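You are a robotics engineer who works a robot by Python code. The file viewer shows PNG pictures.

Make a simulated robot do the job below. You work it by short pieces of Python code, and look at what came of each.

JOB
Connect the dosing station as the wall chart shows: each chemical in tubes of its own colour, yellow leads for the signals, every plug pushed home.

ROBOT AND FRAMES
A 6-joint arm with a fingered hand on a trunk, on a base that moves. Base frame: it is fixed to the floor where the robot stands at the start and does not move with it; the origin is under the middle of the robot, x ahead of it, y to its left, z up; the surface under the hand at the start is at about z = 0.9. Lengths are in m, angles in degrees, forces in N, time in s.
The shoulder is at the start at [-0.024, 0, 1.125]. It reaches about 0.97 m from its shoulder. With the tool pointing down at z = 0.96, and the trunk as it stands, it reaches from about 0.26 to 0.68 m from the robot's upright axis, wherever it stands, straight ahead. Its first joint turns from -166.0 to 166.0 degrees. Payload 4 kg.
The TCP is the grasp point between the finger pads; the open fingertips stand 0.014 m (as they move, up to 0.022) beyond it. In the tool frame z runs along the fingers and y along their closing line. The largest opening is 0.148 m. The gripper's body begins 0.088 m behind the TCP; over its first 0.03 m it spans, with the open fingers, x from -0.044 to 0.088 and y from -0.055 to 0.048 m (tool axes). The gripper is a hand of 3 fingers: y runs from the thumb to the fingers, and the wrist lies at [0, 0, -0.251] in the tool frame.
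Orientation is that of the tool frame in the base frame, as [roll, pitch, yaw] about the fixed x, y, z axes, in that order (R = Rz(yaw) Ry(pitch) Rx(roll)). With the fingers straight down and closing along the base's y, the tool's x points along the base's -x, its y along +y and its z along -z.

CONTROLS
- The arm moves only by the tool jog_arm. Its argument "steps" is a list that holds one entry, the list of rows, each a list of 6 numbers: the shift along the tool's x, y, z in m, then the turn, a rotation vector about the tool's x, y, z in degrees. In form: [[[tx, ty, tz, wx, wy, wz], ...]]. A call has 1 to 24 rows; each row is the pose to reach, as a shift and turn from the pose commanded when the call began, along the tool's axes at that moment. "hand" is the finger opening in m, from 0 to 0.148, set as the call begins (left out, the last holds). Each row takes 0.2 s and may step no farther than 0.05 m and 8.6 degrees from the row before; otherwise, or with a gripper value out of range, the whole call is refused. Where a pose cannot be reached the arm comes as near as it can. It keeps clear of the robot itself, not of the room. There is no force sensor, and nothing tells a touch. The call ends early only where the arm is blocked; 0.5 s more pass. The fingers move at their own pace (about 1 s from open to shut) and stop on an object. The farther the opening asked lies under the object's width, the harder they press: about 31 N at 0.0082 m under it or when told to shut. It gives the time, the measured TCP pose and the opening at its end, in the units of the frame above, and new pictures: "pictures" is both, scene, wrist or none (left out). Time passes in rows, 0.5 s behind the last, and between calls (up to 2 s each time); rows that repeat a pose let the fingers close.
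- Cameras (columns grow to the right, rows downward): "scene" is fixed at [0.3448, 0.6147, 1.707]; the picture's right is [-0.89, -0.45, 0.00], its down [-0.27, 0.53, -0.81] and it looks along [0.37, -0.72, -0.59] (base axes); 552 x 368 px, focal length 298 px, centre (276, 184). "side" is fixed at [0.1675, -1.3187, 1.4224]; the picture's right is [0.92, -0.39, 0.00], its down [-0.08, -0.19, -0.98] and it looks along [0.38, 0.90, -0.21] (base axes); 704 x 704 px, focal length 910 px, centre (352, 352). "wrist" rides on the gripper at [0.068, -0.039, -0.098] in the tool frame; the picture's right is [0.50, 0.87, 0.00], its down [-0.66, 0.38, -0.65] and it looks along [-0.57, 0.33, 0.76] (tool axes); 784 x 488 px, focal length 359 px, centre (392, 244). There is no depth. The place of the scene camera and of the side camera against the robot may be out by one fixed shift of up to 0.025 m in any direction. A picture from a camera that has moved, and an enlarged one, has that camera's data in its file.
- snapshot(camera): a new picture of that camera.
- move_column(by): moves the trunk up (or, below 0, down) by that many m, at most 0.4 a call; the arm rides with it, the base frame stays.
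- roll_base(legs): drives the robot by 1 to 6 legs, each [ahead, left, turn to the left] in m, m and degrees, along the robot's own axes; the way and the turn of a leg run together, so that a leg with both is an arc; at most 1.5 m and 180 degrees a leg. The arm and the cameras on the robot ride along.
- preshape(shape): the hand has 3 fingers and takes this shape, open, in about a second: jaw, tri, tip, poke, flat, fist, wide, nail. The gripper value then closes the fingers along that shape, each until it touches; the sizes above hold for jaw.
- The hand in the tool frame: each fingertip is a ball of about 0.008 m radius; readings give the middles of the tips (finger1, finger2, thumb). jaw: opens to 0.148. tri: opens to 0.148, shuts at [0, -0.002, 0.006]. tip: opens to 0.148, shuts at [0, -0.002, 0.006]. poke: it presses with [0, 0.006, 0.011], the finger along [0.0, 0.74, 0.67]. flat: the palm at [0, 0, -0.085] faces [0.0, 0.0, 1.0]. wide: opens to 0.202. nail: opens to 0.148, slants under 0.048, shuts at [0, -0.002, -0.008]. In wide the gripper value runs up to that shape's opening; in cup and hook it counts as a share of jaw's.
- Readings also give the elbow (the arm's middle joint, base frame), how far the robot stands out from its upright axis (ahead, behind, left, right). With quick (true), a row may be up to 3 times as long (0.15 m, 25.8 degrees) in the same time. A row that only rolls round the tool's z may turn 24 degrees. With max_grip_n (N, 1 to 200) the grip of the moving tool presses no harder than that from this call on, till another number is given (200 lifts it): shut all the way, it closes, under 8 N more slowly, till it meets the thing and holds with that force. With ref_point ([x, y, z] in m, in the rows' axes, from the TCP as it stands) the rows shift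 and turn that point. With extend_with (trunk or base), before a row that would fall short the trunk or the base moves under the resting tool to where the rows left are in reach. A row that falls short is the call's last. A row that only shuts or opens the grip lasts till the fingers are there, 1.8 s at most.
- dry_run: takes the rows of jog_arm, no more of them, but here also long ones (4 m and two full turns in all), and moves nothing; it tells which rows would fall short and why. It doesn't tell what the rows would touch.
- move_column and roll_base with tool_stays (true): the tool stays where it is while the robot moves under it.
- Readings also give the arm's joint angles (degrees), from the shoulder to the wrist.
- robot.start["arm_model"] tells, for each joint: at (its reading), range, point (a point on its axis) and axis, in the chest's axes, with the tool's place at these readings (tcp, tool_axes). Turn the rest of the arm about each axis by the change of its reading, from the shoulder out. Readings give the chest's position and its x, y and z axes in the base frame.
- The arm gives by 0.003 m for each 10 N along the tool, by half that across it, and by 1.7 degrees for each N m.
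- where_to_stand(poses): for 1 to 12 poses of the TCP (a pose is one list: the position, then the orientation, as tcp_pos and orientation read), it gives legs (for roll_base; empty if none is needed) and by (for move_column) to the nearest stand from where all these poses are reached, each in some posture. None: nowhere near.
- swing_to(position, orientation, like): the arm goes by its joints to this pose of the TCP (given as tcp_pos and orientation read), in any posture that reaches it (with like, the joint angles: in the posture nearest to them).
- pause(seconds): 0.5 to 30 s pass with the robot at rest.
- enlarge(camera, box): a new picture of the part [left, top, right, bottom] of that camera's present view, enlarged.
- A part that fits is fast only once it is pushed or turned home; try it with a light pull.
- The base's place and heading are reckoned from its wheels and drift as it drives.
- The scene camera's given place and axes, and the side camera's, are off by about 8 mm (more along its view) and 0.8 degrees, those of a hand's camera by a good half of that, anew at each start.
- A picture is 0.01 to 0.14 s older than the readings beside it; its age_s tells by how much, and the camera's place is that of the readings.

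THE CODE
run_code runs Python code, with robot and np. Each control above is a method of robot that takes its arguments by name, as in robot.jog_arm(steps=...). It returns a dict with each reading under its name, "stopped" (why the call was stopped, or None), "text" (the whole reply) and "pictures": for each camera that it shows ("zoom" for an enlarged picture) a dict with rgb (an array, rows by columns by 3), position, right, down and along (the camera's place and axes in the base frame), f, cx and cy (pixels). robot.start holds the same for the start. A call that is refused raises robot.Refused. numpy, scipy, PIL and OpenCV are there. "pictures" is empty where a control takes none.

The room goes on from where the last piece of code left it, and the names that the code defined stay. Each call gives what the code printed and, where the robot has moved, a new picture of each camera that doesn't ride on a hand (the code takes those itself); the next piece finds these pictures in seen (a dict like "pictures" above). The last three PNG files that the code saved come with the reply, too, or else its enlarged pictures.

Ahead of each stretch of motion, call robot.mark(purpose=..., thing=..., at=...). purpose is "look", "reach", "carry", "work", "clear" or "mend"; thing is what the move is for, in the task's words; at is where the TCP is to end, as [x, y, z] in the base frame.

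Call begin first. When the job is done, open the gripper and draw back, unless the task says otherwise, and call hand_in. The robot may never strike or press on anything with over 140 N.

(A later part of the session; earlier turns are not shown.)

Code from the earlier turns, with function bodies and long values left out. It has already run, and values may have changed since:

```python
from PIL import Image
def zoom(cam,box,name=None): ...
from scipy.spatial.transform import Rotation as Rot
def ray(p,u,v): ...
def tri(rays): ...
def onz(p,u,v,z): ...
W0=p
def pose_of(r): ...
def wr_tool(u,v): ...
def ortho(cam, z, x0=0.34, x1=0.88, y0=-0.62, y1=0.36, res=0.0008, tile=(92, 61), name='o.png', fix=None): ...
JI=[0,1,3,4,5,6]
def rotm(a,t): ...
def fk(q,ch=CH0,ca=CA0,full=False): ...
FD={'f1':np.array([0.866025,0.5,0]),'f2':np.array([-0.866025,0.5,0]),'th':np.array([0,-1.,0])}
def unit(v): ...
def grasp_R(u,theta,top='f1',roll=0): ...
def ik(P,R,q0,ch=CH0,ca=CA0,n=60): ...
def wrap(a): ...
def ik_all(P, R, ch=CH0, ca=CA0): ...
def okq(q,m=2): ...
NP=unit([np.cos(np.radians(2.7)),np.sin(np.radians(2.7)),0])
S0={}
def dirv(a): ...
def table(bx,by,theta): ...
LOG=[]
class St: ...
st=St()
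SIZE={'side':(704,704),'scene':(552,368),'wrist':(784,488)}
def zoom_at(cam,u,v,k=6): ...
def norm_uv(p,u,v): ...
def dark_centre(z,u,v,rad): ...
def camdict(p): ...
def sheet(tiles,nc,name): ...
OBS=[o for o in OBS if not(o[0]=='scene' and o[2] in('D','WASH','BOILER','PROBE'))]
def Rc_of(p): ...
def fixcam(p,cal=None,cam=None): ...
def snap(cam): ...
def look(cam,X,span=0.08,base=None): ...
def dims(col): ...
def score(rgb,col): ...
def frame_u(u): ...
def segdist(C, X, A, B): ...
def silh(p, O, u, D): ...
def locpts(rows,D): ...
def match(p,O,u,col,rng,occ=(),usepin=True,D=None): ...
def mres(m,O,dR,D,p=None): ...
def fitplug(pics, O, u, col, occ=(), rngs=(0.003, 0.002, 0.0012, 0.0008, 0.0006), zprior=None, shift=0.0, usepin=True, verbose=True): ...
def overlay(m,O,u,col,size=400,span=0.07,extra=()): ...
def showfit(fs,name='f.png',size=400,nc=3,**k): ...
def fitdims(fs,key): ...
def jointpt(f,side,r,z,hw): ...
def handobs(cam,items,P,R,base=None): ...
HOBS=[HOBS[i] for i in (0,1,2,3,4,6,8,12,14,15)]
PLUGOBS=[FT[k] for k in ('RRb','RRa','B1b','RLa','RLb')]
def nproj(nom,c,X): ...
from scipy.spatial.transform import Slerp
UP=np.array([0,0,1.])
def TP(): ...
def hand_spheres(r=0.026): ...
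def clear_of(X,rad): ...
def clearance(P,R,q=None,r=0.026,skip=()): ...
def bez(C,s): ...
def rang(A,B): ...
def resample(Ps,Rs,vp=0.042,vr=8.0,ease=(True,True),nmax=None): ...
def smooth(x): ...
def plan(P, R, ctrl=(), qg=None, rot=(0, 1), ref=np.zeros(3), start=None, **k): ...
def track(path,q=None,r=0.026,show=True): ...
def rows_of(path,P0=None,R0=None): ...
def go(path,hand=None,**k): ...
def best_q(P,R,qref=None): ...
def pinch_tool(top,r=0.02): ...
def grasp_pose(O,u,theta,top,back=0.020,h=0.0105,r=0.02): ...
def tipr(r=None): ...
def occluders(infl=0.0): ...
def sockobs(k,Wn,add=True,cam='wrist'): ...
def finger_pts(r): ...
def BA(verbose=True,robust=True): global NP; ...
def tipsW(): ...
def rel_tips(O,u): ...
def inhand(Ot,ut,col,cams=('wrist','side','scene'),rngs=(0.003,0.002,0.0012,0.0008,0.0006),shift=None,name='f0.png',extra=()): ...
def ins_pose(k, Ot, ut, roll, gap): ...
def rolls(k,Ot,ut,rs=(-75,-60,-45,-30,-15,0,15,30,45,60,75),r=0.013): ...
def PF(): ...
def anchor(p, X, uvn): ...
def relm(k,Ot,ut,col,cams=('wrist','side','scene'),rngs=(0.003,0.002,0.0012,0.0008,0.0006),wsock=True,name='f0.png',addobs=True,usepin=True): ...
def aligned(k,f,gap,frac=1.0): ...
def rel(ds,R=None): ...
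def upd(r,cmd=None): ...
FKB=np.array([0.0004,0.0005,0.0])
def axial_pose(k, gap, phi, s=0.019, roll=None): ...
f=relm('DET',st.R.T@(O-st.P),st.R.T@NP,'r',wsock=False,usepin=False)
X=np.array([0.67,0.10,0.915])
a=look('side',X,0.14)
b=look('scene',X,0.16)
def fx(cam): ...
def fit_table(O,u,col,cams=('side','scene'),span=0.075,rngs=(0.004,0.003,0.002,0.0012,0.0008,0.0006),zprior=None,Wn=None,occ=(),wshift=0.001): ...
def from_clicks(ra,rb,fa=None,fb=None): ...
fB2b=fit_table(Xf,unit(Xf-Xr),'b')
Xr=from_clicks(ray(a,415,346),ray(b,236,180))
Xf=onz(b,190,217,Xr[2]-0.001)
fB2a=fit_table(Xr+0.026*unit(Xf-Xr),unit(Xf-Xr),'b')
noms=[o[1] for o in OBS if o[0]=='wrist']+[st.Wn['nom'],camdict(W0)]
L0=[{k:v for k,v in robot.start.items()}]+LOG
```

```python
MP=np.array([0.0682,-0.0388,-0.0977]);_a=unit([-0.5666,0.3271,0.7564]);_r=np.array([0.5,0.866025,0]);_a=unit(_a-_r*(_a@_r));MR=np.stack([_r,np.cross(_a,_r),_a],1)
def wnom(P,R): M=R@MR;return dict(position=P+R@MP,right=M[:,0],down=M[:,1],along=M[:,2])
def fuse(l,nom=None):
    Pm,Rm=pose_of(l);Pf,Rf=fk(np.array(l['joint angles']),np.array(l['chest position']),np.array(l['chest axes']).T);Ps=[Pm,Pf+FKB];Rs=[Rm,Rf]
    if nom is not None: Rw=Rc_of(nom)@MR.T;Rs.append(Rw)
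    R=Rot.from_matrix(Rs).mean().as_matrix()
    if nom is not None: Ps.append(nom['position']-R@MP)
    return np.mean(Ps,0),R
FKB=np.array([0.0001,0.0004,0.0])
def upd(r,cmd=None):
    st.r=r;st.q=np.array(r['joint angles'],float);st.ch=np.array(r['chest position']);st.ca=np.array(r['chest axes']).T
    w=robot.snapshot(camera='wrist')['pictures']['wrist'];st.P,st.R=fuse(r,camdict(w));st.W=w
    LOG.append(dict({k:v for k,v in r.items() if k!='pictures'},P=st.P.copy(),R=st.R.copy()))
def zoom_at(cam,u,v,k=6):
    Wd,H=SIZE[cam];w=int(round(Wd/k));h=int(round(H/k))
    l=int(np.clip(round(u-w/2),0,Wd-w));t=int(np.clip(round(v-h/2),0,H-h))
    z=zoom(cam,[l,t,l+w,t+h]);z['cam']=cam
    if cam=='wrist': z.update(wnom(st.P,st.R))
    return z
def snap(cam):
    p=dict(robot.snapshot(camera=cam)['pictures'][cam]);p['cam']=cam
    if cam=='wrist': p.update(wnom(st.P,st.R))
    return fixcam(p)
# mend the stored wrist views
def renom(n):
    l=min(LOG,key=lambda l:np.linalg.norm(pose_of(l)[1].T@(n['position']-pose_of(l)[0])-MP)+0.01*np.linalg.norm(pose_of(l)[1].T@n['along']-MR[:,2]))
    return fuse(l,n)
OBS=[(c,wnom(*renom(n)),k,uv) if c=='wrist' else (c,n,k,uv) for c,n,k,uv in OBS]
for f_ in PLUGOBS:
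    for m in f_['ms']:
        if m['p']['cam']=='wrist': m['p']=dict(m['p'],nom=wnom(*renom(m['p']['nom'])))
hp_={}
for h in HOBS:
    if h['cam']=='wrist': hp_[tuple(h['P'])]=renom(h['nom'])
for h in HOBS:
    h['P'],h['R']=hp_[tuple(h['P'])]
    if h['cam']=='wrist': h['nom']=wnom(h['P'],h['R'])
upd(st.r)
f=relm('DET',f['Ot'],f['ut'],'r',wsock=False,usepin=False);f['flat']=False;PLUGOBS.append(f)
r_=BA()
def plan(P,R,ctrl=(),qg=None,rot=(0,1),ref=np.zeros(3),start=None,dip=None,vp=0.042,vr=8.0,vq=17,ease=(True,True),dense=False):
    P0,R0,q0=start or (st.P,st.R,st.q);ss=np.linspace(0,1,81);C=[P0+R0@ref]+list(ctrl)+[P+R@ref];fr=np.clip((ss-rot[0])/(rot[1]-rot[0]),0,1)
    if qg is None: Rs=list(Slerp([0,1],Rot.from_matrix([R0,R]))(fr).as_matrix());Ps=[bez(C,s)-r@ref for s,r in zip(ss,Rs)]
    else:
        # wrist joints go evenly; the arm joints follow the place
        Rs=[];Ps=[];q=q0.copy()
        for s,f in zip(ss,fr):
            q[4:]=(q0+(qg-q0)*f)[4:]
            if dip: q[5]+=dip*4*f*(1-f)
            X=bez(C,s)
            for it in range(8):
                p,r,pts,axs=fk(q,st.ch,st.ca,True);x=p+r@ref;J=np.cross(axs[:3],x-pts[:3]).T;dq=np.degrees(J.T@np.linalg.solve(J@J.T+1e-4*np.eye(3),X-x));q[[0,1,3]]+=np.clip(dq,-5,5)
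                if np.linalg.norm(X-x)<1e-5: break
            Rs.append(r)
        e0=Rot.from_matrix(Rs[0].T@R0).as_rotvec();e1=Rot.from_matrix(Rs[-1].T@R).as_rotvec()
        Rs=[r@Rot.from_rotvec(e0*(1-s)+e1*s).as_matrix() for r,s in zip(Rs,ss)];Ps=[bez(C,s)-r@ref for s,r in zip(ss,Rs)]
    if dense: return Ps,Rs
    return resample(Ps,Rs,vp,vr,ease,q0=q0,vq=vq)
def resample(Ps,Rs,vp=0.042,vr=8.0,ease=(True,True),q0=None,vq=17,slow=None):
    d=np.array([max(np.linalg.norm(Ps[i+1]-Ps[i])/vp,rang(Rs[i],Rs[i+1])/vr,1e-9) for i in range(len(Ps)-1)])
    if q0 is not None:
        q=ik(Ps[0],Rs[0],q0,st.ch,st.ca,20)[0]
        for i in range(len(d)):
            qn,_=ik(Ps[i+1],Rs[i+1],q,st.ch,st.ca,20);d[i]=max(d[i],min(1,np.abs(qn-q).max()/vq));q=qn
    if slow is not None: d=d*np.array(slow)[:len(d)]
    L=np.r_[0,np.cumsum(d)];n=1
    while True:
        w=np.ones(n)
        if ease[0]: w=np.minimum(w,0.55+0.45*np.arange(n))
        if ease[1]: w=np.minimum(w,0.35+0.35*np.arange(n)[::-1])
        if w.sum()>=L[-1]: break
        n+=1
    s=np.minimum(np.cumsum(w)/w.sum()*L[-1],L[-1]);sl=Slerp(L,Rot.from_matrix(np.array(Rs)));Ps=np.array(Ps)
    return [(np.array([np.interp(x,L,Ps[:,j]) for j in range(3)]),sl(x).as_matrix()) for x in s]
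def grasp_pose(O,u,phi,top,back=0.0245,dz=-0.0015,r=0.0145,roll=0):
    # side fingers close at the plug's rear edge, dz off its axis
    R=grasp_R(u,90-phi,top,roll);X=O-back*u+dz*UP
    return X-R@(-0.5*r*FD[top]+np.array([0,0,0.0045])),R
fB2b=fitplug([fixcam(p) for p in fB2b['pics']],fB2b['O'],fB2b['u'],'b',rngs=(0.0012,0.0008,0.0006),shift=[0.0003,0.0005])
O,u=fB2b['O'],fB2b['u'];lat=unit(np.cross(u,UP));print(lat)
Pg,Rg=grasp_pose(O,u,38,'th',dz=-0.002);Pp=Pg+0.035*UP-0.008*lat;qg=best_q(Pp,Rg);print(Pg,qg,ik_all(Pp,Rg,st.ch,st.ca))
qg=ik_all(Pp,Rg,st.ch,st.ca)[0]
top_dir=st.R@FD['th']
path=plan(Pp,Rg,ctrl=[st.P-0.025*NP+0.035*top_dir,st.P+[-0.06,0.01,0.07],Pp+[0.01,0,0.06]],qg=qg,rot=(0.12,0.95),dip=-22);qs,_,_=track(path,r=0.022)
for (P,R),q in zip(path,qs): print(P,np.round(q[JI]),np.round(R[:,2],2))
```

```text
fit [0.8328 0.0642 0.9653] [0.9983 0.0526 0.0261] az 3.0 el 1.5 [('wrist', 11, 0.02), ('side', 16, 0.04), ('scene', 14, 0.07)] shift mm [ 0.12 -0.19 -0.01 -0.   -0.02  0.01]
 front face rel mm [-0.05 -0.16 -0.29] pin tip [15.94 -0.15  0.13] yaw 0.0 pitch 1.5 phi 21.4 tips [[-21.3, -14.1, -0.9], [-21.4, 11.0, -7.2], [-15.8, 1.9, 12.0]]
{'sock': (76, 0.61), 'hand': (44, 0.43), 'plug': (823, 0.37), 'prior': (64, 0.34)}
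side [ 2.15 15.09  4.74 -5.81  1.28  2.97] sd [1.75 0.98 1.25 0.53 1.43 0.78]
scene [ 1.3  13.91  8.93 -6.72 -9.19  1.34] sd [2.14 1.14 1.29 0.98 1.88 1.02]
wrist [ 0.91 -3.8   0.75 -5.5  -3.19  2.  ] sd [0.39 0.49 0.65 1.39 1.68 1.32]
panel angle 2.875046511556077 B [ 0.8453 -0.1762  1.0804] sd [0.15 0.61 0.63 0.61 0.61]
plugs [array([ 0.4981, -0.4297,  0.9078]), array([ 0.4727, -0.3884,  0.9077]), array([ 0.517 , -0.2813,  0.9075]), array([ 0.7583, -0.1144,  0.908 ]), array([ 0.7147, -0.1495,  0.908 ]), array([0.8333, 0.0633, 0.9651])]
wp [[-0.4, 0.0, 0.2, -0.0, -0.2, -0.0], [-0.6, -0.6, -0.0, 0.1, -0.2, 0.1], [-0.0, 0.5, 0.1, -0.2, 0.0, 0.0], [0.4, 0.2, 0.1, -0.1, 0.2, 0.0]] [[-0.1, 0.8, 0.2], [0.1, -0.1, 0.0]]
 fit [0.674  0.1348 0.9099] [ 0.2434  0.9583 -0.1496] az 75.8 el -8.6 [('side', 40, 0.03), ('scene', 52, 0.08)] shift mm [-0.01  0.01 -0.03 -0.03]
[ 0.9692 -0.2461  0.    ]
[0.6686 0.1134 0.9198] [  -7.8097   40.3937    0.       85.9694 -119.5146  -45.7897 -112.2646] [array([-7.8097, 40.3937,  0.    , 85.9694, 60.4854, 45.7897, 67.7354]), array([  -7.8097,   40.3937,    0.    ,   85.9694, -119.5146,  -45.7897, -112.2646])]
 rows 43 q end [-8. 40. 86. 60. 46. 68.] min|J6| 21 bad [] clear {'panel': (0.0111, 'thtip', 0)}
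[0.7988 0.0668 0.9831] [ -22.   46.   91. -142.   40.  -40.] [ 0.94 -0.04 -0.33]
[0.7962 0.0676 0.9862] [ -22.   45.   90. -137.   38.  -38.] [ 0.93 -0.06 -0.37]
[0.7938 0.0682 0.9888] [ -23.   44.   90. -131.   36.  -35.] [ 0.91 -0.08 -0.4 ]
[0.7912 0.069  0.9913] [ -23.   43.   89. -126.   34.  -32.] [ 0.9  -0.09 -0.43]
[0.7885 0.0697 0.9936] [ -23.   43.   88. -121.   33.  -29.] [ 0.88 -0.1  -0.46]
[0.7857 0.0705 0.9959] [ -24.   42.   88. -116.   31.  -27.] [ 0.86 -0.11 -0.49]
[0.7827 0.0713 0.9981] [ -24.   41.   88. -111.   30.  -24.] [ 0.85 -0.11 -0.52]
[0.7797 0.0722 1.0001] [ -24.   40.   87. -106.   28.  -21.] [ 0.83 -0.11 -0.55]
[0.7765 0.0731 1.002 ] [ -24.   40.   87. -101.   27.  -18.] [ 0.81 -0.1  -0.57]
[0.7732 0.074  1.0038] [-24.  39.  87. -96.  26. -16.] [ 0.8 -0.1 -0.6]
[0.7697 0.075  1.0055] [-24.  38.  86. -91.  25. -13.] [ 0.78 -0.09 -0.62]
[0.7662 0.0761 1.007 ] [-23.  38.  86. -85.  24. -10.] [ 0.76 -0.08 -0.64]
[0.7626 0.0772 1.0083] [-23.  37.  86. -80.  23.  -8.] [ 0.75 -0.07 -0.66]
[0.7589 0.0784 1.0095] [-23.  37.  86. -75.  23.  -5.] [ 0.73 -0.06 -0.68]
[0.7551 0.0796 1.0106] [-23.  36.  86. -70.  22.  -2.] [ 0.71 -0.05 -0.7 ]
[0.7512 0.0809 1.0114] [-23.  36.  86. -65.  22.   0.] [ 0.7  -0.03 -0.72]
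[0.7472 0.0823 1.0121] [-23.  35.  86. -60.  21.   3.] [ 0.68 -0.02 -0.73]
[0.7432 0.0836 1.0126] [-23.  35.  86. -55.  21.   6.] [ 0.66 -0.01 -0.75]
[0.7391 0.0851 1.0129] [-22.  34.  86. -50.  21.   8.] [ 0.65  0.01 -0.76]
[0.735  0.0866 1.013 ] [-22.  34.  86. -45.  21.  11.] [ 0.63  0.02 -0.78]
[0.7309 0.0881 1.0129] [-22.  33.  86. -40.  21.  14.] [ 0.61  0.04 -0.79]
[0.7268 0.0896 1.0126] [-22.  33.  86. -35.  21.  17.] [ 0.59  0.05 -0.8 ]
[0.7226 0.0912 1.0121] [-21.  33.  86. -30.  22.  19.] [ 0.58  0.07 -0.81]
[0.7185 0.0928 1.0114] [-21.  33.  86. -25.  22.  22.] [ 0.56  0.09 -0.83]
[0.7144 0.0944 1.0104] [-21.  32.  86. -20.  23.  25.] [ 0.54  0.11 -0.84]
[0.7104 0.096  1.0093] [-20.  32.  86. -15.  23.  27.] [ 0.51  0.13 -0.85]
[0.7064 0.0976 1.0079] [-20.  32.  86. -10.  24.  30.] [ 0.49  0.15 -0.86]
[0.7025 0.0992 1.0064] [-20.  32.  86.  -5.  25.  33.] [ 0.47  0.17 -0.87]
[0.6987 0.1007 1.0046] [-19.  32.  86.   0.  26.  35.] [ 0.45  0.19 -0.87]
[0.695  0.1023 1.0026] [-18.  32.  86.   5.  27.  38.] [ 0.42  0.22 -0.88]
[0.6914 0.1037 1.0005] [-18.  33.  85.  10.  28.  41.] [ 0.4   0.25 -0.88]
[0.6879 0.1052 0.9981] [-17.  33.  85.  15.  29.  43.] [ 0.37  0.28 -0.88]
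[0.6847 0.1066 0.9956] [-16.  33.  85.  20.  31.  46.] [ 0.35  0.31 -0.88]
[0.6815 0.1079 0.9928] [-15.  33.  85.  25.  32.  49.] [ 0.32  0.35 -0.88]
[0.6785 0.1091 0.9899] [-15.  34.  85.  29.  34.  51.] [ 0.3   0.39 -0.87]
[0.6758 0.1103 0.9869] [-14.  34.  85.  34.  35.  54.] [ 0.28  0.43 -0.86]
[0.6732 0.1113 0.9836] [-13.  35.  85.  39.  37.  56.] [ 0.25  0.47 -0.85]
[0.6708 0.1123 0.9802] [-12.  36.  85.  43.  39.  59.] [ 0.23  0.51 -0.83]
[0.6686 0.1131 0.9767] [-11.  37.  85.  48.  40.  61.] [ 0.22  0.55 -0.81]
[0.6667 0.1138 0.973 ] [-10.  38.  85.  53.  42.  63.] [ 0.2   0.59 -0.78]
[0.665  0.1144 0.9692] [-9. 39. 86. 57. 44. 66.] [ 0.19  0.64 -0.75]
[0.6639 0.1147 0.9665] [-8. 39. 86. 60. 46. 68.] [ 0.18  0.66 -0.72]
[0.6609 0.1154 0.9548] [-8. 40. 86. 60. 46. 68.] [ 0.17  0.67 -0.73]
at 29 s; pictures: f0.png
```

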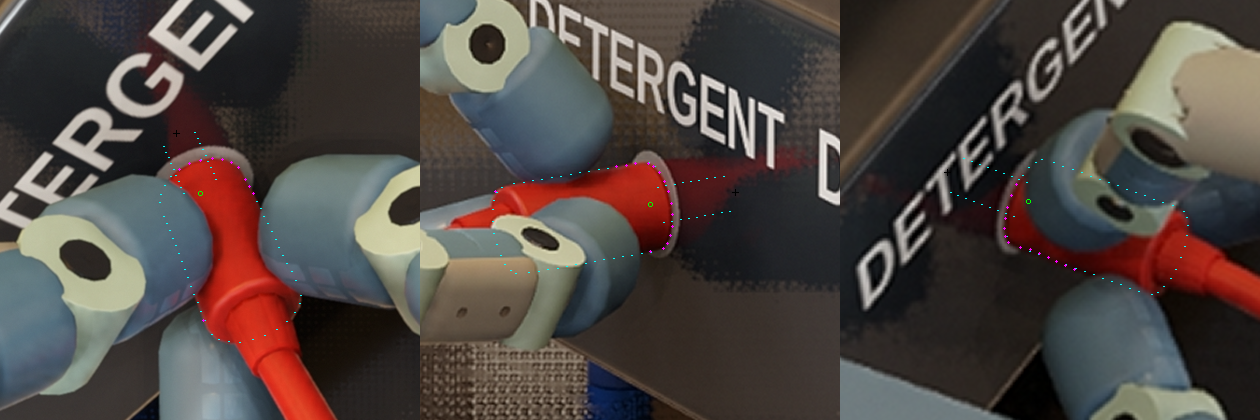

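```python
def resample(Ps,Rs,vp=0.042,vr=8.0,ease=(True,True),q0=None,vq=17,slow=None,qs=None):
    d=np.array([max(np.linalg.norm(Ps[i+1]-Ps[i])/vp,rang(Rs[i],Rs[i+1])/vr,1e-9) for i in range(len(Ps)-1)])
    if qs is not None: d=np.maximum(d,np.abs(np.diff(qs,axis=0)).max(1)/vq)
    if slow is not None: d=d*np.array(slow)[:len(d)]
    L=np.r_[0,np.cumsum(d)];n=1
    while True:
        w=np.ones(n)
        if ease[0]: w=np.minimum(w,0.45+0.3*np.arange(n))
        if ease[1]: w=np.minimum(w,0.3+0.3*np.arange(n)[::-1])
        if w.sum()>=L[-1]: break
        n+=1
    s=np.minimum(np.cumsum(w)/w.sum()*L[-1],L[-1]);sl=Slerp(L,Rot.from_matrix(np.array(Rs)));Ps=np.array(Ps)
    if qs is not None: st.planq=[np.array([np.interp(x,L,np.array(qs)[:,j]) for j in range(7)]) for x in s]
    else: st.planq=None
    return [(np.array([np.interp(x,L,Ps[:,j]) for j in range(3)]),sl(x).as_matrix()) for x in s]
def plan(P,R,ctrl=(),qg=None,rot=(0,1),ref=np.zeros(3),dip=None,vp=0.042,vr=8.0,vq=17,ease=(True,True),slow0=None):
    P0,R0,q0=st.P,st.R,st.q;ss=np.linspace(0,1,81);C=[P0+R0@ref]+list(ctrl)+[P+R@ref];fr=np.clip((ss-rot[0])/(rot[1]-rot[0]),0,1);qs=None
    if qg is None: Rs=list(Slerp([0,1],Rot.from_matrix([R0,R]))(fr).as_matrix())
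    else:
        Rs=[];qs=[];q=q0.copy()
        for s,f in zip(ss,fr):
            q[4:]=(q0+(qg-q0)*f)[4:]
            if dip: q[5]+=dip*4*f*(1-f)
            X=bez(C,s)
            for it in range(8):
                p,r,pts,axs=fk(q,st.ch,st.ca,True);x=p+r@ref;J=np.cross(axs[:3],x-pts[:3]).T;dq=np.degrees(J.T@np.linalg.solve(J@J.T+1e-4*np.eye(3),X-x));q[[0,1,3]]+=np.clip(dq,-5,5)
                if np.linalg.norm(X-x)<1e-5: break
            Rs.append(r);qs.append(q.copy())
        e0=Rot.from_matrix(Rs[0].T@R0).as_rotvec();e1=Rot.from_matrix(Rs[-1].T@R).as_rotvec()
        Rs=[r@Rot.from_rotvec(e0*(1-s)+e1*s).as_matrix() for r,s in zip(Rs,ss)]
    Ps=[bez(C,s)-r@ref for s,r in zip(ss,Rs)]
    slow=None if slow0 is None else [1+slow0*max(0,1-np.linalg.norm(p-Ps[0])/0.04) for p in Ps]
    return resample(Ps,Rs,vp,vr,ease,vq=vq,qs=qs,slow=slow)
def track(path,r=0.022,show=True,detail=False):
    q=st.q.copy();qs=[];worst={};bad=[]
    for i,(P,R) in enumerate(path):
        q0=q.copy()
        if st.planq is not None and len(st.planq)==len(path): q,e=st.planq[i],0
        else: q,e=ik(P,R,q,st.ch,st.ca,40)
        qs.append(q.copy())
        if e>1e-3 or not okq(q,1) or np.abs(q-q0).max()>24: bad.append((i,np.round(q[JI]).tolist(),round(e,4)))
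        for k,v in clearance(P,R,q,r).items():
            if k not in worst or v[0]<worst[k][0]: worst[k]=v+(i,)
        if detail: print('  ',P,np.round(q[JI]),np.round(R[:,2],2))
    if show: print(' rows',len(path),'q end',np.round(q[JI]),'min|J6|',round(min(abs(x[5]) for x in qs)),'bad',bad,'clear',worst)
    return qs,bad,worst
def best_q(P,R,qref=None):
    qref=st.q if qref is None else qref
    qs=[q for q in ik_all(P,R,st.ch,st.ca) if okq(q,3)]
    def cost(q): d=q-qref;return max(abs(d[4]),abs(d[6]))*0.5+abs(d[4]+d[6])+0.5*abs(d[5])
    return min(qs,key=cost) if qs else None
qg=best_q(Pp,Rg)
path=plan(Pp,Rg,ctrl=[st.P-0.02*NP+0.03*top_dir,st.P+[-0.06,0.01,0.07],Pp+[0.01,0,0.06]],qg=qg,rot=(0.08,0.95),slow0=1.5);track(path,detail=True)
d=robot.dry_run(steps=[rows_of(path)]);print(d['text'])
```

```text
[0.805  0.0647 0.9742] [ -21.   48.   89. -142.   40.  -41.] [ 0.94 -0.04 -0.33]
   [0.8013 0.066  0.9799] [ -21.   46.   90. -142.   38.  -43.] [ 0.93 -0.03 -0.35]
   [0.7967 0.0674 0.9853] [ -21.   44.   91. -141.   33.  -47.] [ 0.92 -0.01 -0.4 ]
   [0.7902 0.0692 0.9915] [ -20.   41.   91. -139.   28.  -51.] [ 0.89  0.02 -0.46]
   [0.7798 0.0721 0.999 ] [ -20.   38.   92. -137.   21.  -57.] [ 0.85  0.07 -0.53]
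   [0.7656 0.0763 1.006 ] [ -19.   35.   93. -135.   12.  -64.] [ 0.79  0.13 -0.6 ]
   [0.7501 0.0813 1.0104] [ -17.   33.   93. -133.    4.  -71.] [ 0.73  0.2  -0.66]
   [0.7339 0.087  1.012 ] [ -16.   32.   94. -131.   -4.  -78.] [ 0.66  0.27 -0.7 ]
   [0.7179 0.093  1.0105] [ -15.   31.   93. -129.  -12.  -84.] [ 0.58  0.34 -0.74]
   [0.7026 0.0992 1.0059] [ -13.   31.   93. -127.  -19.  -90.] [ 0.5   0.42 -0.76]
   [0.6886 0.1049 0.9983] [ -12.   32.   92. -125.  -27.  -97.] [ 0.41  0.49 -0.77]
   [0.6765 0.11   0.9876] [ -10.   34.   90. -123.  -35. -103.] [ 0.32  0.56 -0.76]
   [0.668  0.1133 0.9755] [  -9.   37.   88. -121.  -41. -109.] [ 0.24  0.63 -0.74]
   [0.6638 0.1148 0.9661] [  -8.   39.   86. -120.  -46. -112.] [ 0.18  0.67 -0.72]
   [0.6609 0.1154 0.9548] [  -8.   40.   86. -120.  -46. -112.] [ 0.17  0.67 -0.73]
 rows 15 q end [  -8.   40.   86. -120.  -46. -112.] min|J6| 4 bad [] clear {'panel': (0.0051, 'thtip', 0)}
every row is in reach
fingertips at the last pose, as now bent (base frame): [[0.673, 0.111, 0.946], [0.647, 0.118, 0.946], [0.663, 0.127, 0.959]]
at 29 s; pictures: scene, side
```

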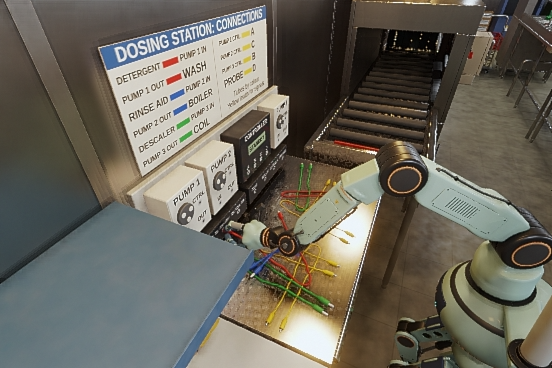

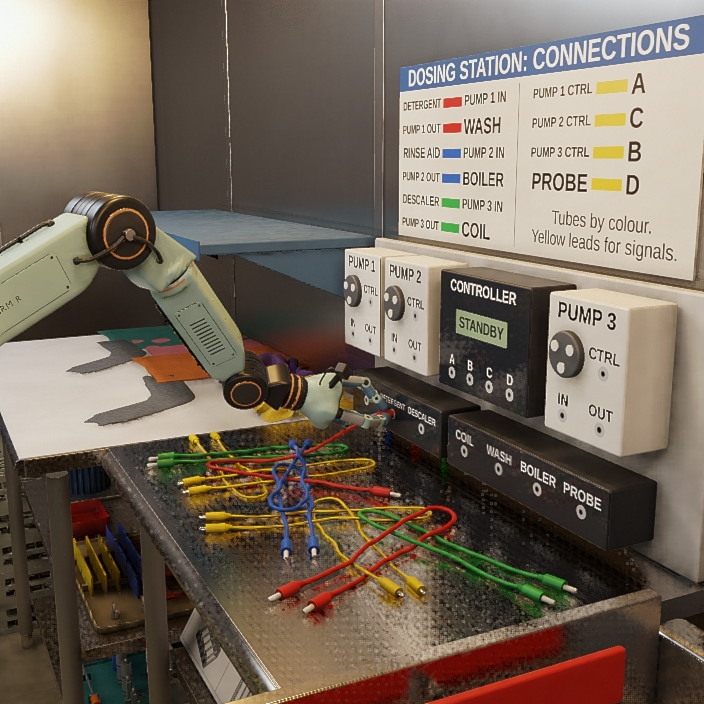

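```python
robot.mark(purpose='reach',thing='blue tube plug for RINSE AID',at=Pg.tolist())
r=go([(st.P-0.0005*NP+0.0005*top_dir,st.R)]+path,hand=0.028,max_grip_n=15);print(r['fingertips'])
Wn=snap('wrist');Image.fromarray(Wn['rgb']).save('w0.png')
fB2b=fit_table(O,u,'b',cams=('wrist','side','scene'),Wn=Wn,occ=occluders(),rngs=(0.003,0.002,0.0012,0.0008,0.0006))
fB2a=fit_table(fB2a['O'],fB2a['u'],'b',cams=('wrist','side'),Wn=Wn,occ=occluders(),rngs=(0.003,0.002,0.0012,0.0008,0.0006))
showfit([fB2b,fB2a],'f0.png',nc=3);print(rel_tips(fB2b['O'],fB2b['u']))
Image.fromarray(look('side',S0['DET']-0.02*NP,0.09)['rgb']).save('z0.png')
```

```text
t 33.0 tcp [0.6604 0.1147 0.9552] err mm [-0.5 -0.7  0.4] deg 0.3 w 0.0281 q [  -7.8   40.3   85.8 -120.1  -46.  -111.8] stopped None
[[0.0189, 0.0108, 0.0058], [-0.0195, 0.0113, 0.0057], [0.0001, -0.0221, 0.0061]]
 fit [0.6741 0.1348 0.9099] [ 0.2389  0.9606 -0.1417] az 76.0 el -8.1 [('wrist', 23, 0.06), ('side', 39, 0.05), ('scene', 50, 0.06)] shift mm [-0.69  0.7   0.08  0.04 -0.07  0.01]
 fit [0.7006 0.1267 0.9099] [ 0.4646  0.875  -0.1359] az 62.0 el -7.8 [('wrist', 24, 0.04), ('side', 30, 0.03)] shift mm [-0.93  0.63  0.1   0.03]
[[-31.2, -10.4, 29.6], [-31.6, 28.0, 29.3], [-10.4, 8.3, 55.1]]
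at 33 s; pictures: scene, side, w0.png, f0.png, z0.png
```

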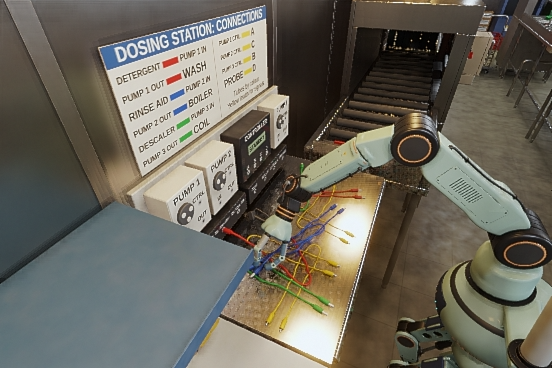

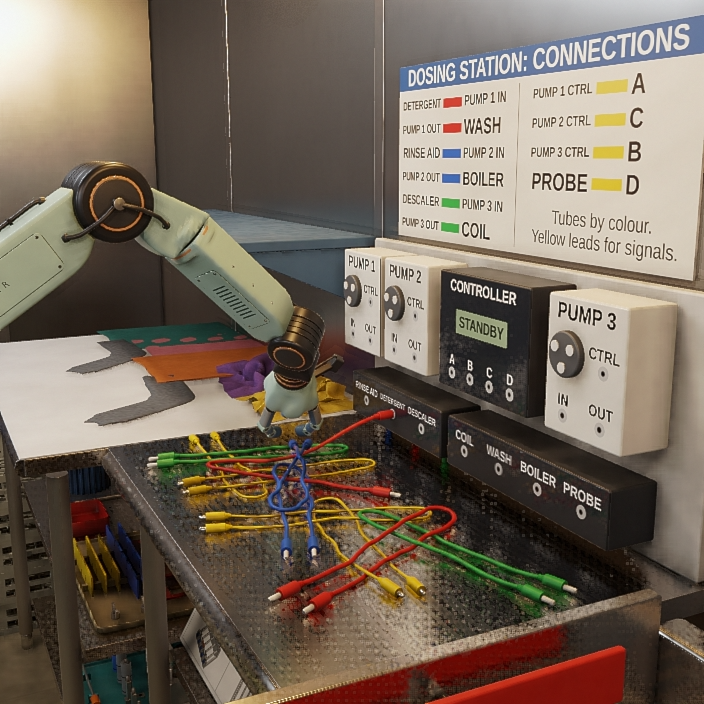

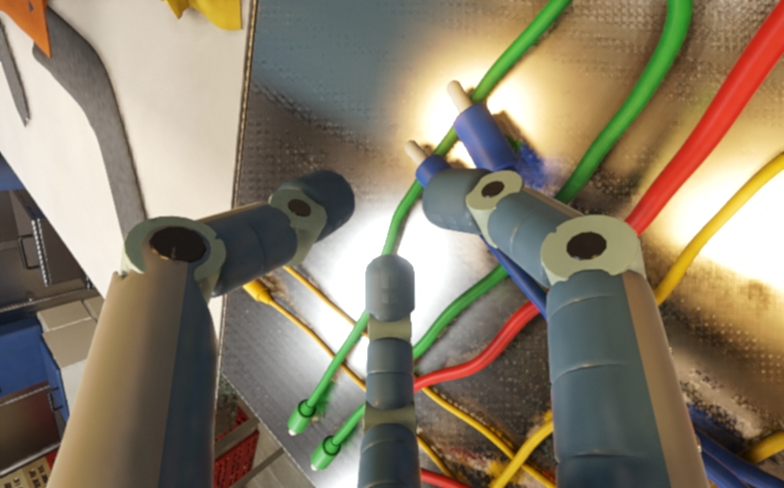

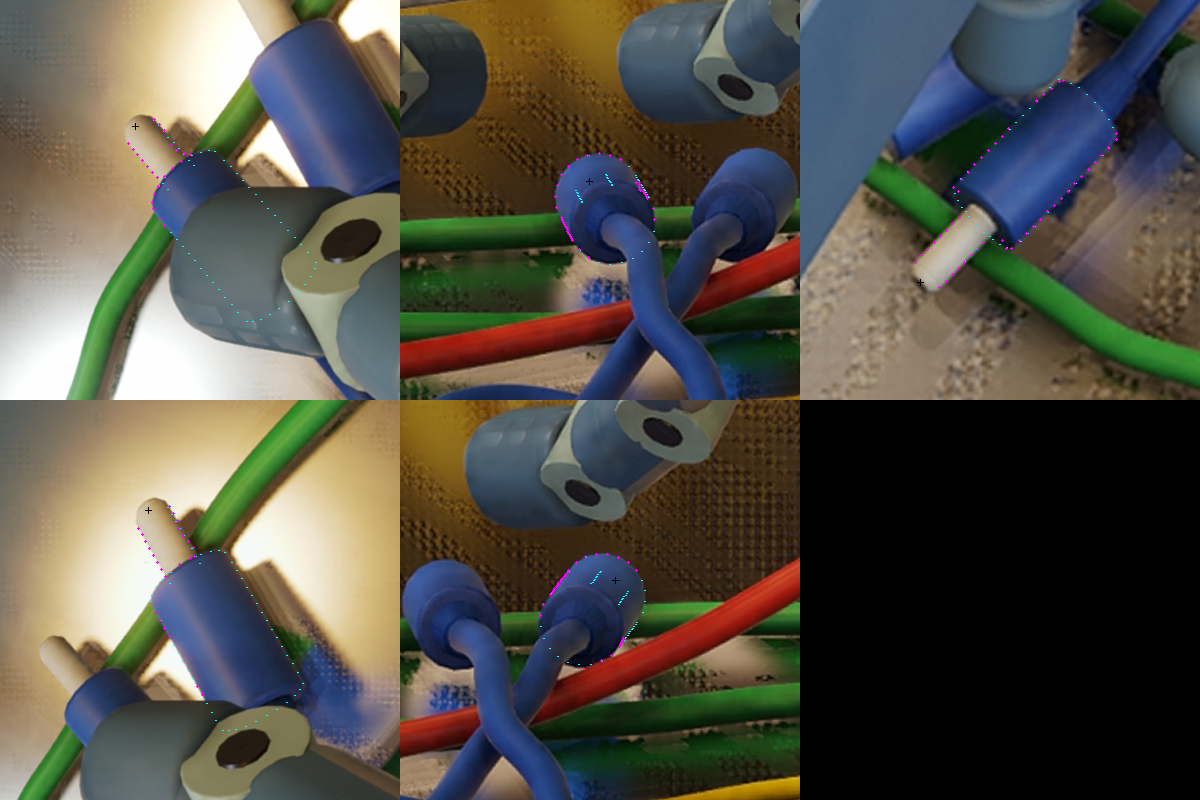

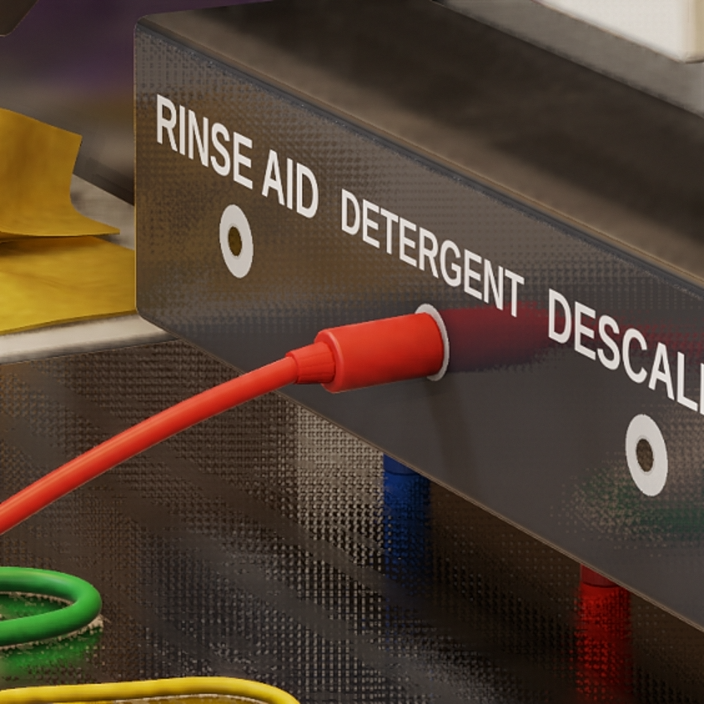

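```python
def usewrist(f,w=0.8):
    for j,p in enumerate(f['pics']):
        if p['cam']=='wrist': st.P=st.P+w*(f['sh'][j][0]*p['right']+f['sh'][j][1]*p['down'])
usewrist(fB2b)
O,u=fB2b['O'],fB2b['u'];lat=unit(np.cross(u,UP))
Pg,Rg=grasp_pose(O,u,38,'th',dz=-0.002,back=0.024)
path=[(Pg+lat*a*1e-3+UP*b*1e-3,Rg) for a,b in ((-8,26),(-8,18),(-2,16.5),(5,16.5),(7,16),(4.5,9),(1.5,3),(0,0))]
r=go(path);print(r['fingertips'],rel_tips(O,u))
Wn=snap('wrist');Image.fromarray(look('wrist',O-0.015*u,0.07,Wn)['rgb']).save('z0.png');Image.fromarray(look('side',O-0.015*u,0.1)['rgb']).save('z1.png')
fB2b=fit_table(O,u,'b',cams=('wrist','side','scene'),Wn=Wn,occ=occluders());showfit([fB2b],'f0.png');print(rel_tips(fB2b['O'],fB2b['u']))
```

```text
t 35.0 tcp [0.6686 0.1129 0.9219] err mm [-0.3 -0.8  2.4] deg 0.48 w 0.0275 q [  -7.4   44.6   84.  -117.1  -45.  -116.1] stopped None
[[0.0171, 0.0054, 0.005], [-0.0195, 0.0113, 0.0057], [0.0001, -0.0221, 0.0061]] [[-23.5, -17.1, 1.6], [-26.4, 19.5, -3.8], [-5.6, -0.0, 22.4]]
 fit [0.6746 0.1359 0.9097] [ 0.2175  0.9739 -0.0655] az 77.4 el -3.8 [('wrist', 22, 0.04), ('side', 21, 0.08), ('scene', 37, 0.07)] shift mm [-0.67  0.55  0.06  0.04 -0.05 -0.01]
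[[-24.9, -16.3, 3.4], [-27.4, 20.3, -1.6], [-5.1, 0.3, 22.9]]
at 35 s; pictures: scene, side, z0.png, z1.png, f0.png
```

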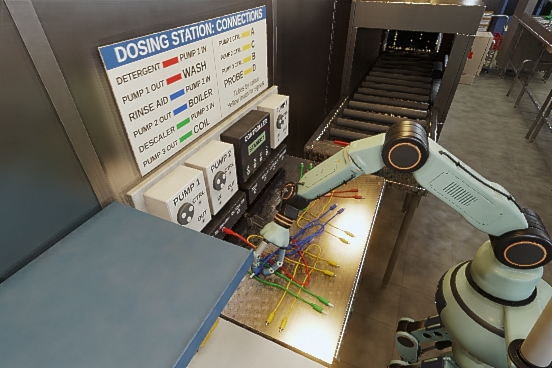

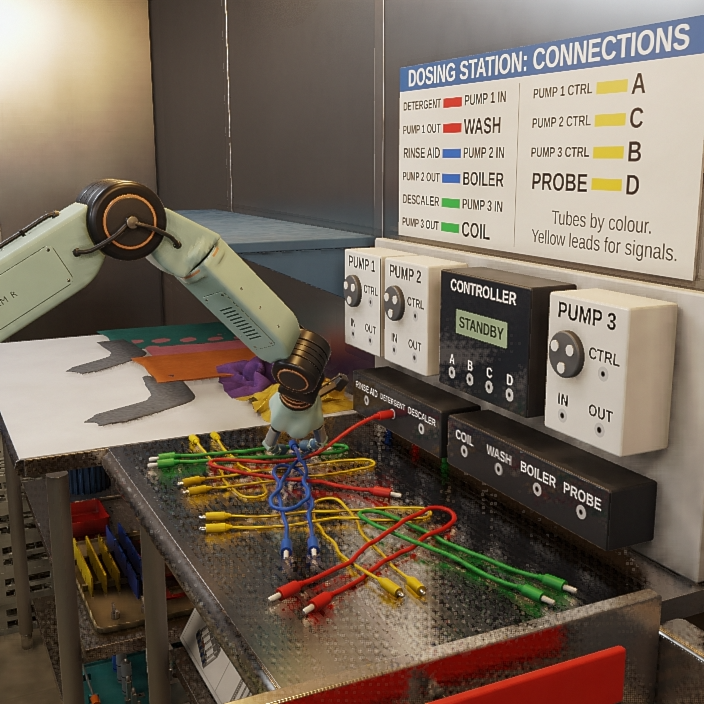

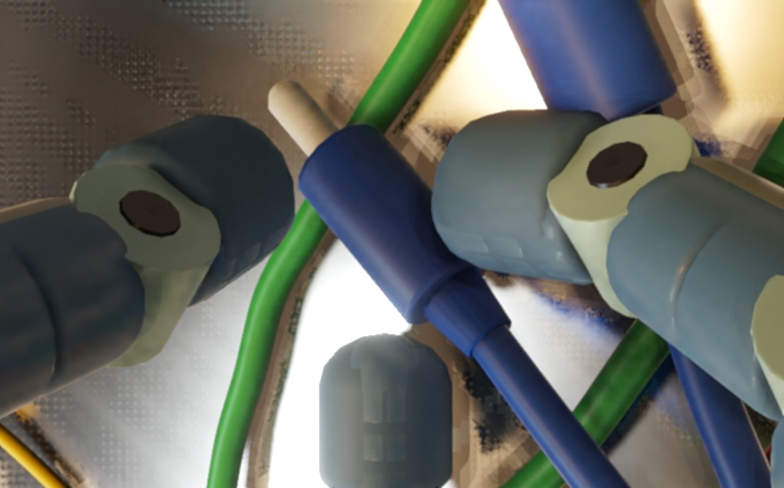

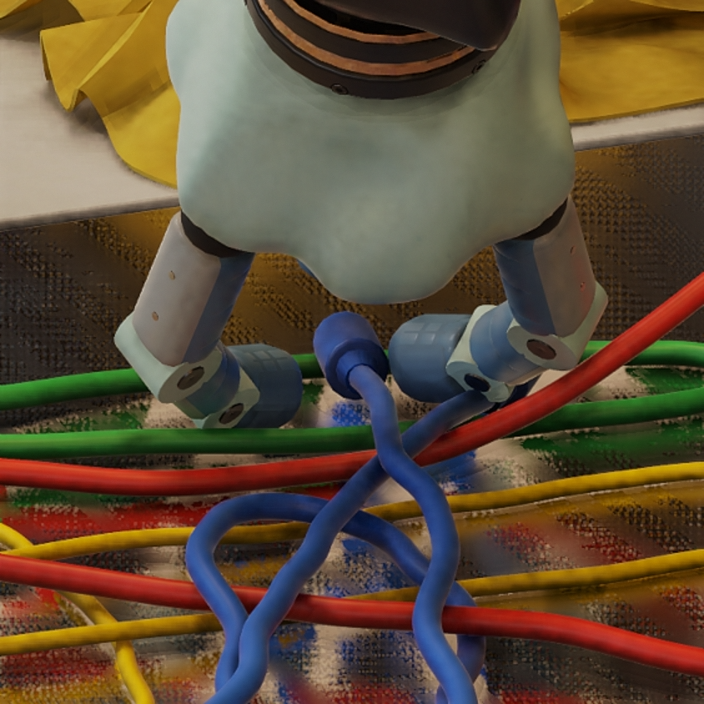

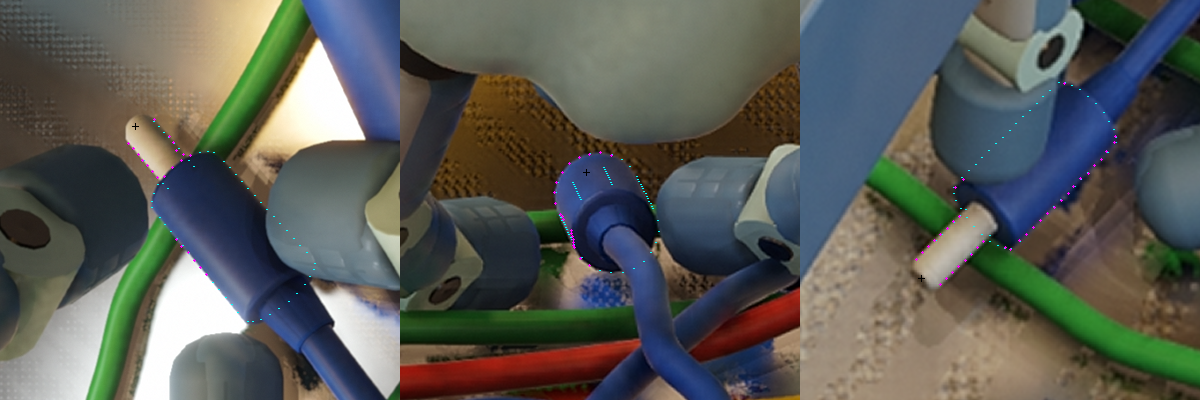

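```python
r=go([(st.P+np.array([0,0,-0.0015])+0.001*lat,st.R)],hand=0.013,max_grip_n=15);print(r['fingertips'])
O,u=fB2b['O'],fB2b['u'];print(rel_tips(O,u))
Image.fromarray(look('side',O-0.015*u,0.08)['rgb']).save('z1.png')
f=inhand(st.R.T@(O-st.P),st.R.T@u,'b')
```

```text
t 35.8 tcp [0.6686 0.1128 0.9198] err mm [-0.9  0.1 -0.7] deg 0.09 w 0.0174 q [  -7.3   44.9   83.8 -117.1  -45.  -116.1] stopped None
[[0.013, 0.0028, 0.0044], [-0.0156, 0.0077, 0.0061], [0.0002, -0.0154, 0.0047]]
[[-23.4, -12.3, 3.6], [-24.7, 16.4, -1.3], [-10.6, 0.2, 16.7]]
 fit [0.6718 0.1363 0.9134] [0.0748 0.9949 0.0678] az 85.7 el 3.9 [('wrist', 12, 0.07), ('side', 4, 0.11), ('scene', 11, 0.0)] shift mm [ 0.01  0.02  0.38 -0.28  0.27  0.77]
 in hand [-0.0027 -0.0126  0.0208] [-0.1698 -0.7581  0.6296] phi 51.0 tips [[-24.7, -11.6, 3.0], [-22.5, 16.9, -2.0], [-8.6, -1.2, 14.2]]
at 37 s; pictures: scene, side, z1.png, f0.png
```

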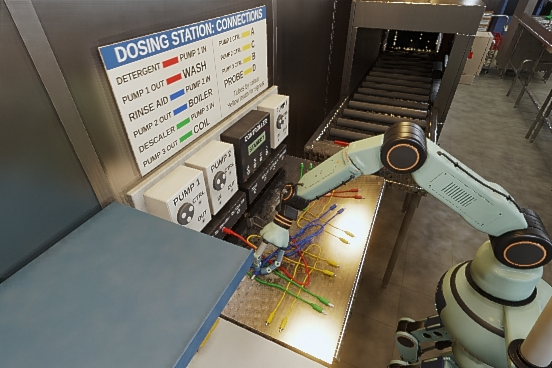

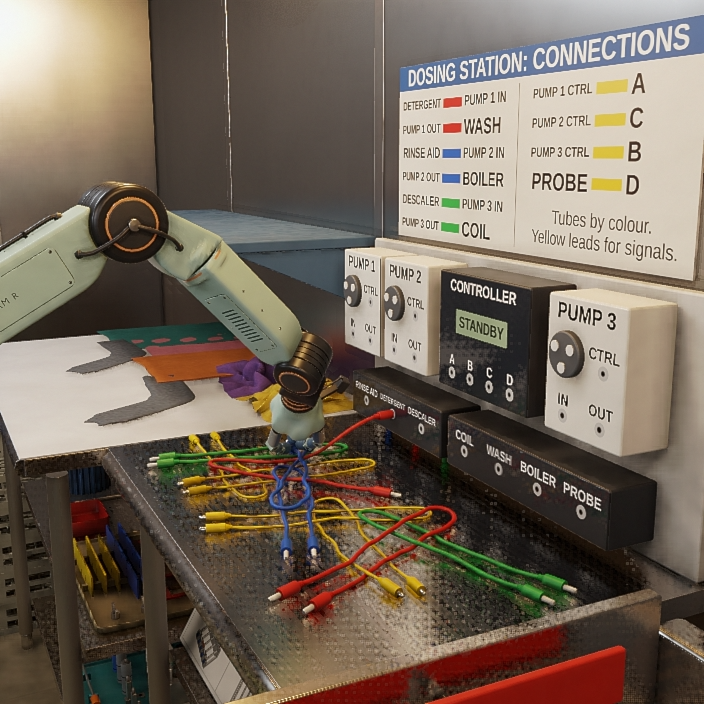

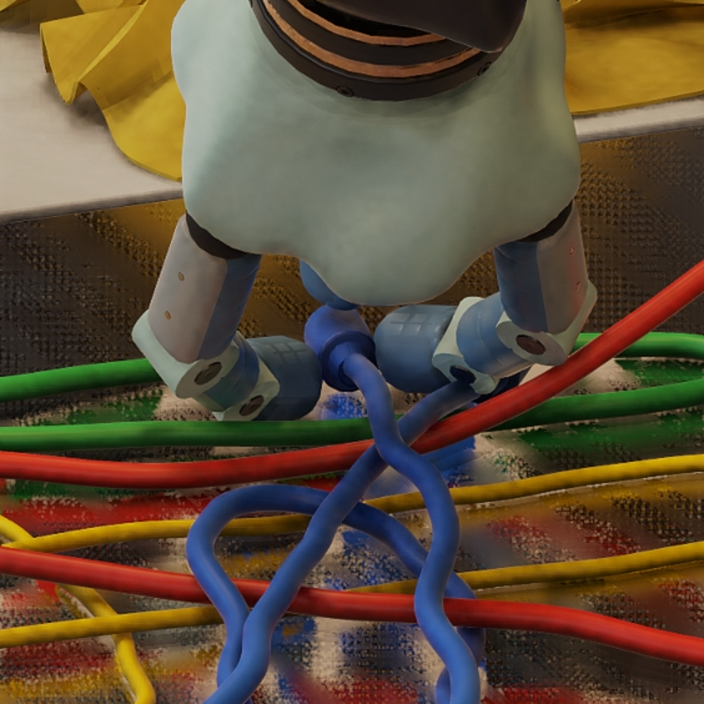

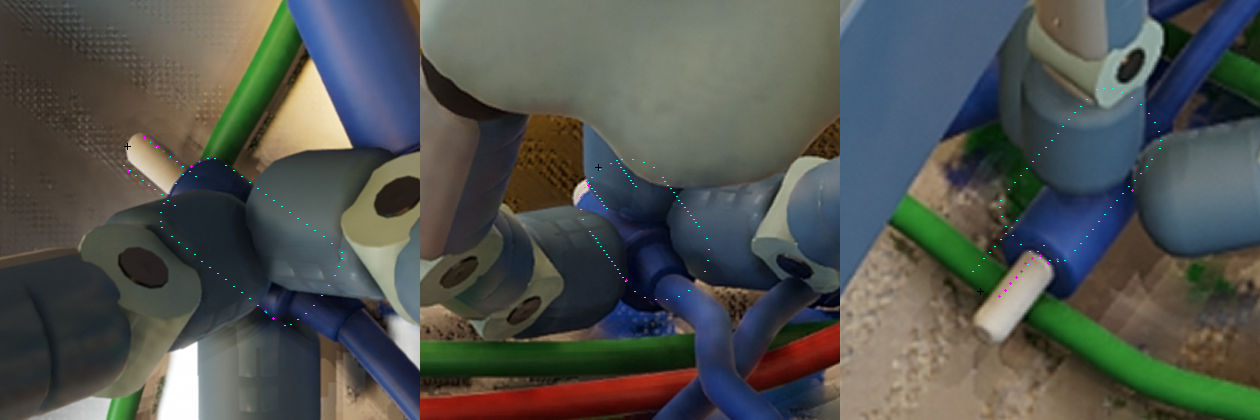

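```python
r=robot.pause(seconds=0.5);upd(r);print(r['time'],r['width'],r['fingertips'],st.P)
Wn=snap('wrist');a=look('wrist',O-0.005*u,0.06,Wn);b=look('scene',O-0.005*u,0.07);c=look('side',O-0.015*u,0.07)
Image.fromarray(a['rgb']).save('z0.png');Image.fromarray(b['rgb']).save('z1.png');Image.fromarray(c['rgb']).save('z2.png')
```

```text
37.3 0.012 [[0.0114, -0.0001, 0.0039], [-0.0128, 0.0058, 0.0045], [-0.0004, -0.0115, 0.0051]] [0.6692 0.1136 0.9188]
at 38 s; pictures: scene, side, z0.png, z1.png, z2.png
```

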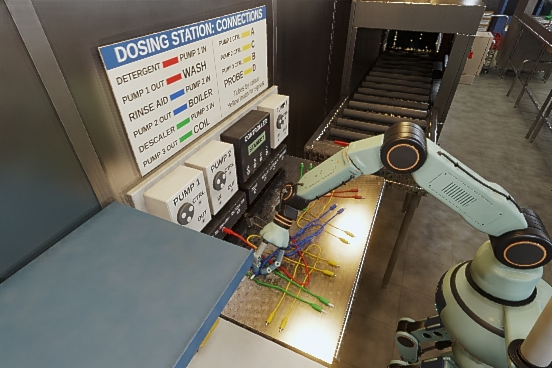

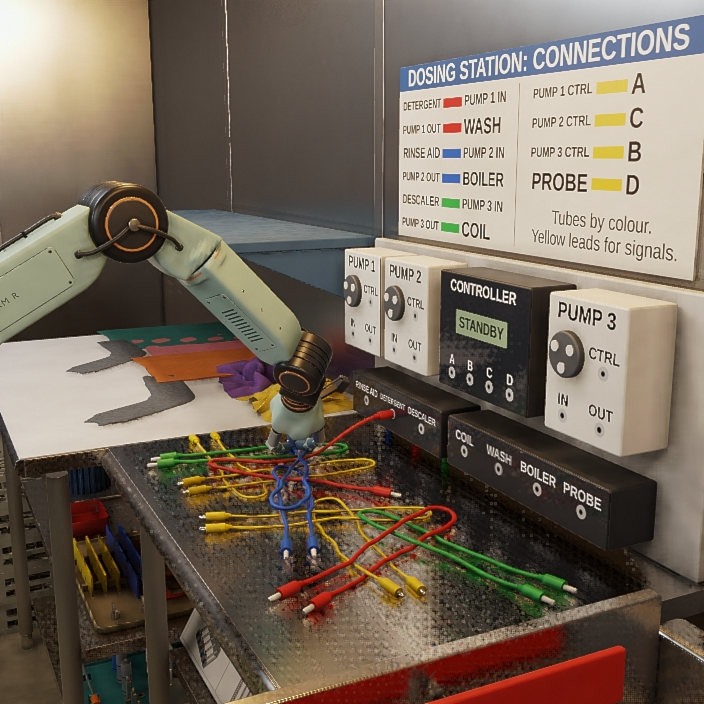

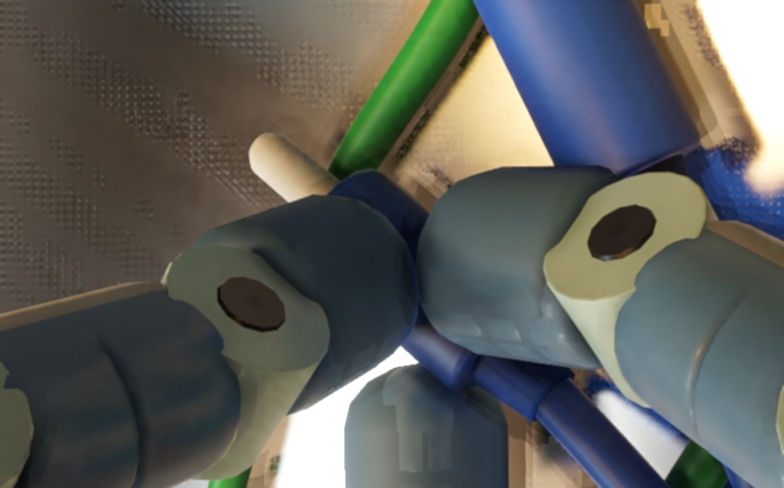

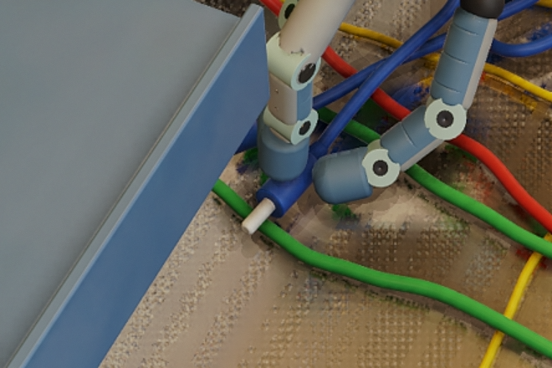

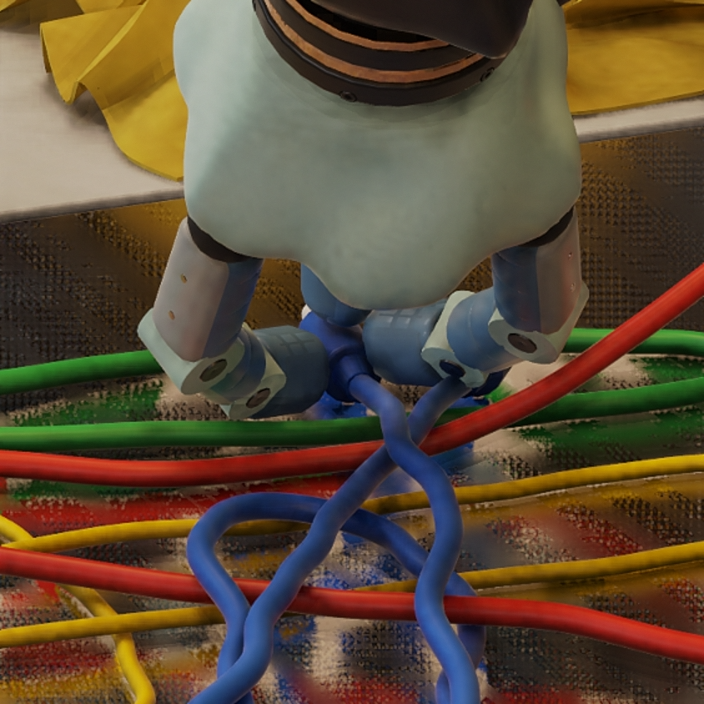

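```python
O2=np.array([0.670,0.1365,0.9105]);u2=unit([0.08,0.99,0.0])
Ot,ut=st.R.T@(O2-st.P),st.R.T@u2
robot.mark(purpose='carry',thing='blue tube plug to RINSE AID',at=(S0['RINSE']-0.022*NP+[0,0,0.008]).tolist())
r=go([(st.P+[0,0,z],st.R) for z in (0.007,0.019,0.032,0.04)]);print(r['fingertips'])
f=inhand(Ot,ut,'b',rngs=(0.004,0.003,0.002,0.0012,0.0008,0.0006))
```

```text
t 38.9 tcp [0.6694 0.1157 0.956 ] err mm [ 0.2  2.1 -2.7] deg 0.21 w 0.0128 q [  -7.5   41.4   83.6 -120.2  -47.  -111.2] stopped None
[[0.0129, 0.0085, 0.0061], [-0.0141, 0.0082, 0.0061], [0.0001, -0.0151, 0.0061]]
 fit [0.6688 0.1381 0.9526] [0.123  0.9745 0.1878] az 82.8 el 10.8 [('wrist', 0, None), ('side', 1, 0.03), ('scene', 8, 0.06)] shift mm [ 0.   -0.    0.04 -0.02  0.05  0.06]
 in hand [-0.006  -0.0131  0.0174] [-0.1176 -0.8334  0.5399] phi 57.3 tips [[-26.3, -15.9, -1.9], [-22.9, 10.8, -2.3], [-5.2, -5.3, 10.7]]
at 39 s; pictures: scene, side, f0.png
```

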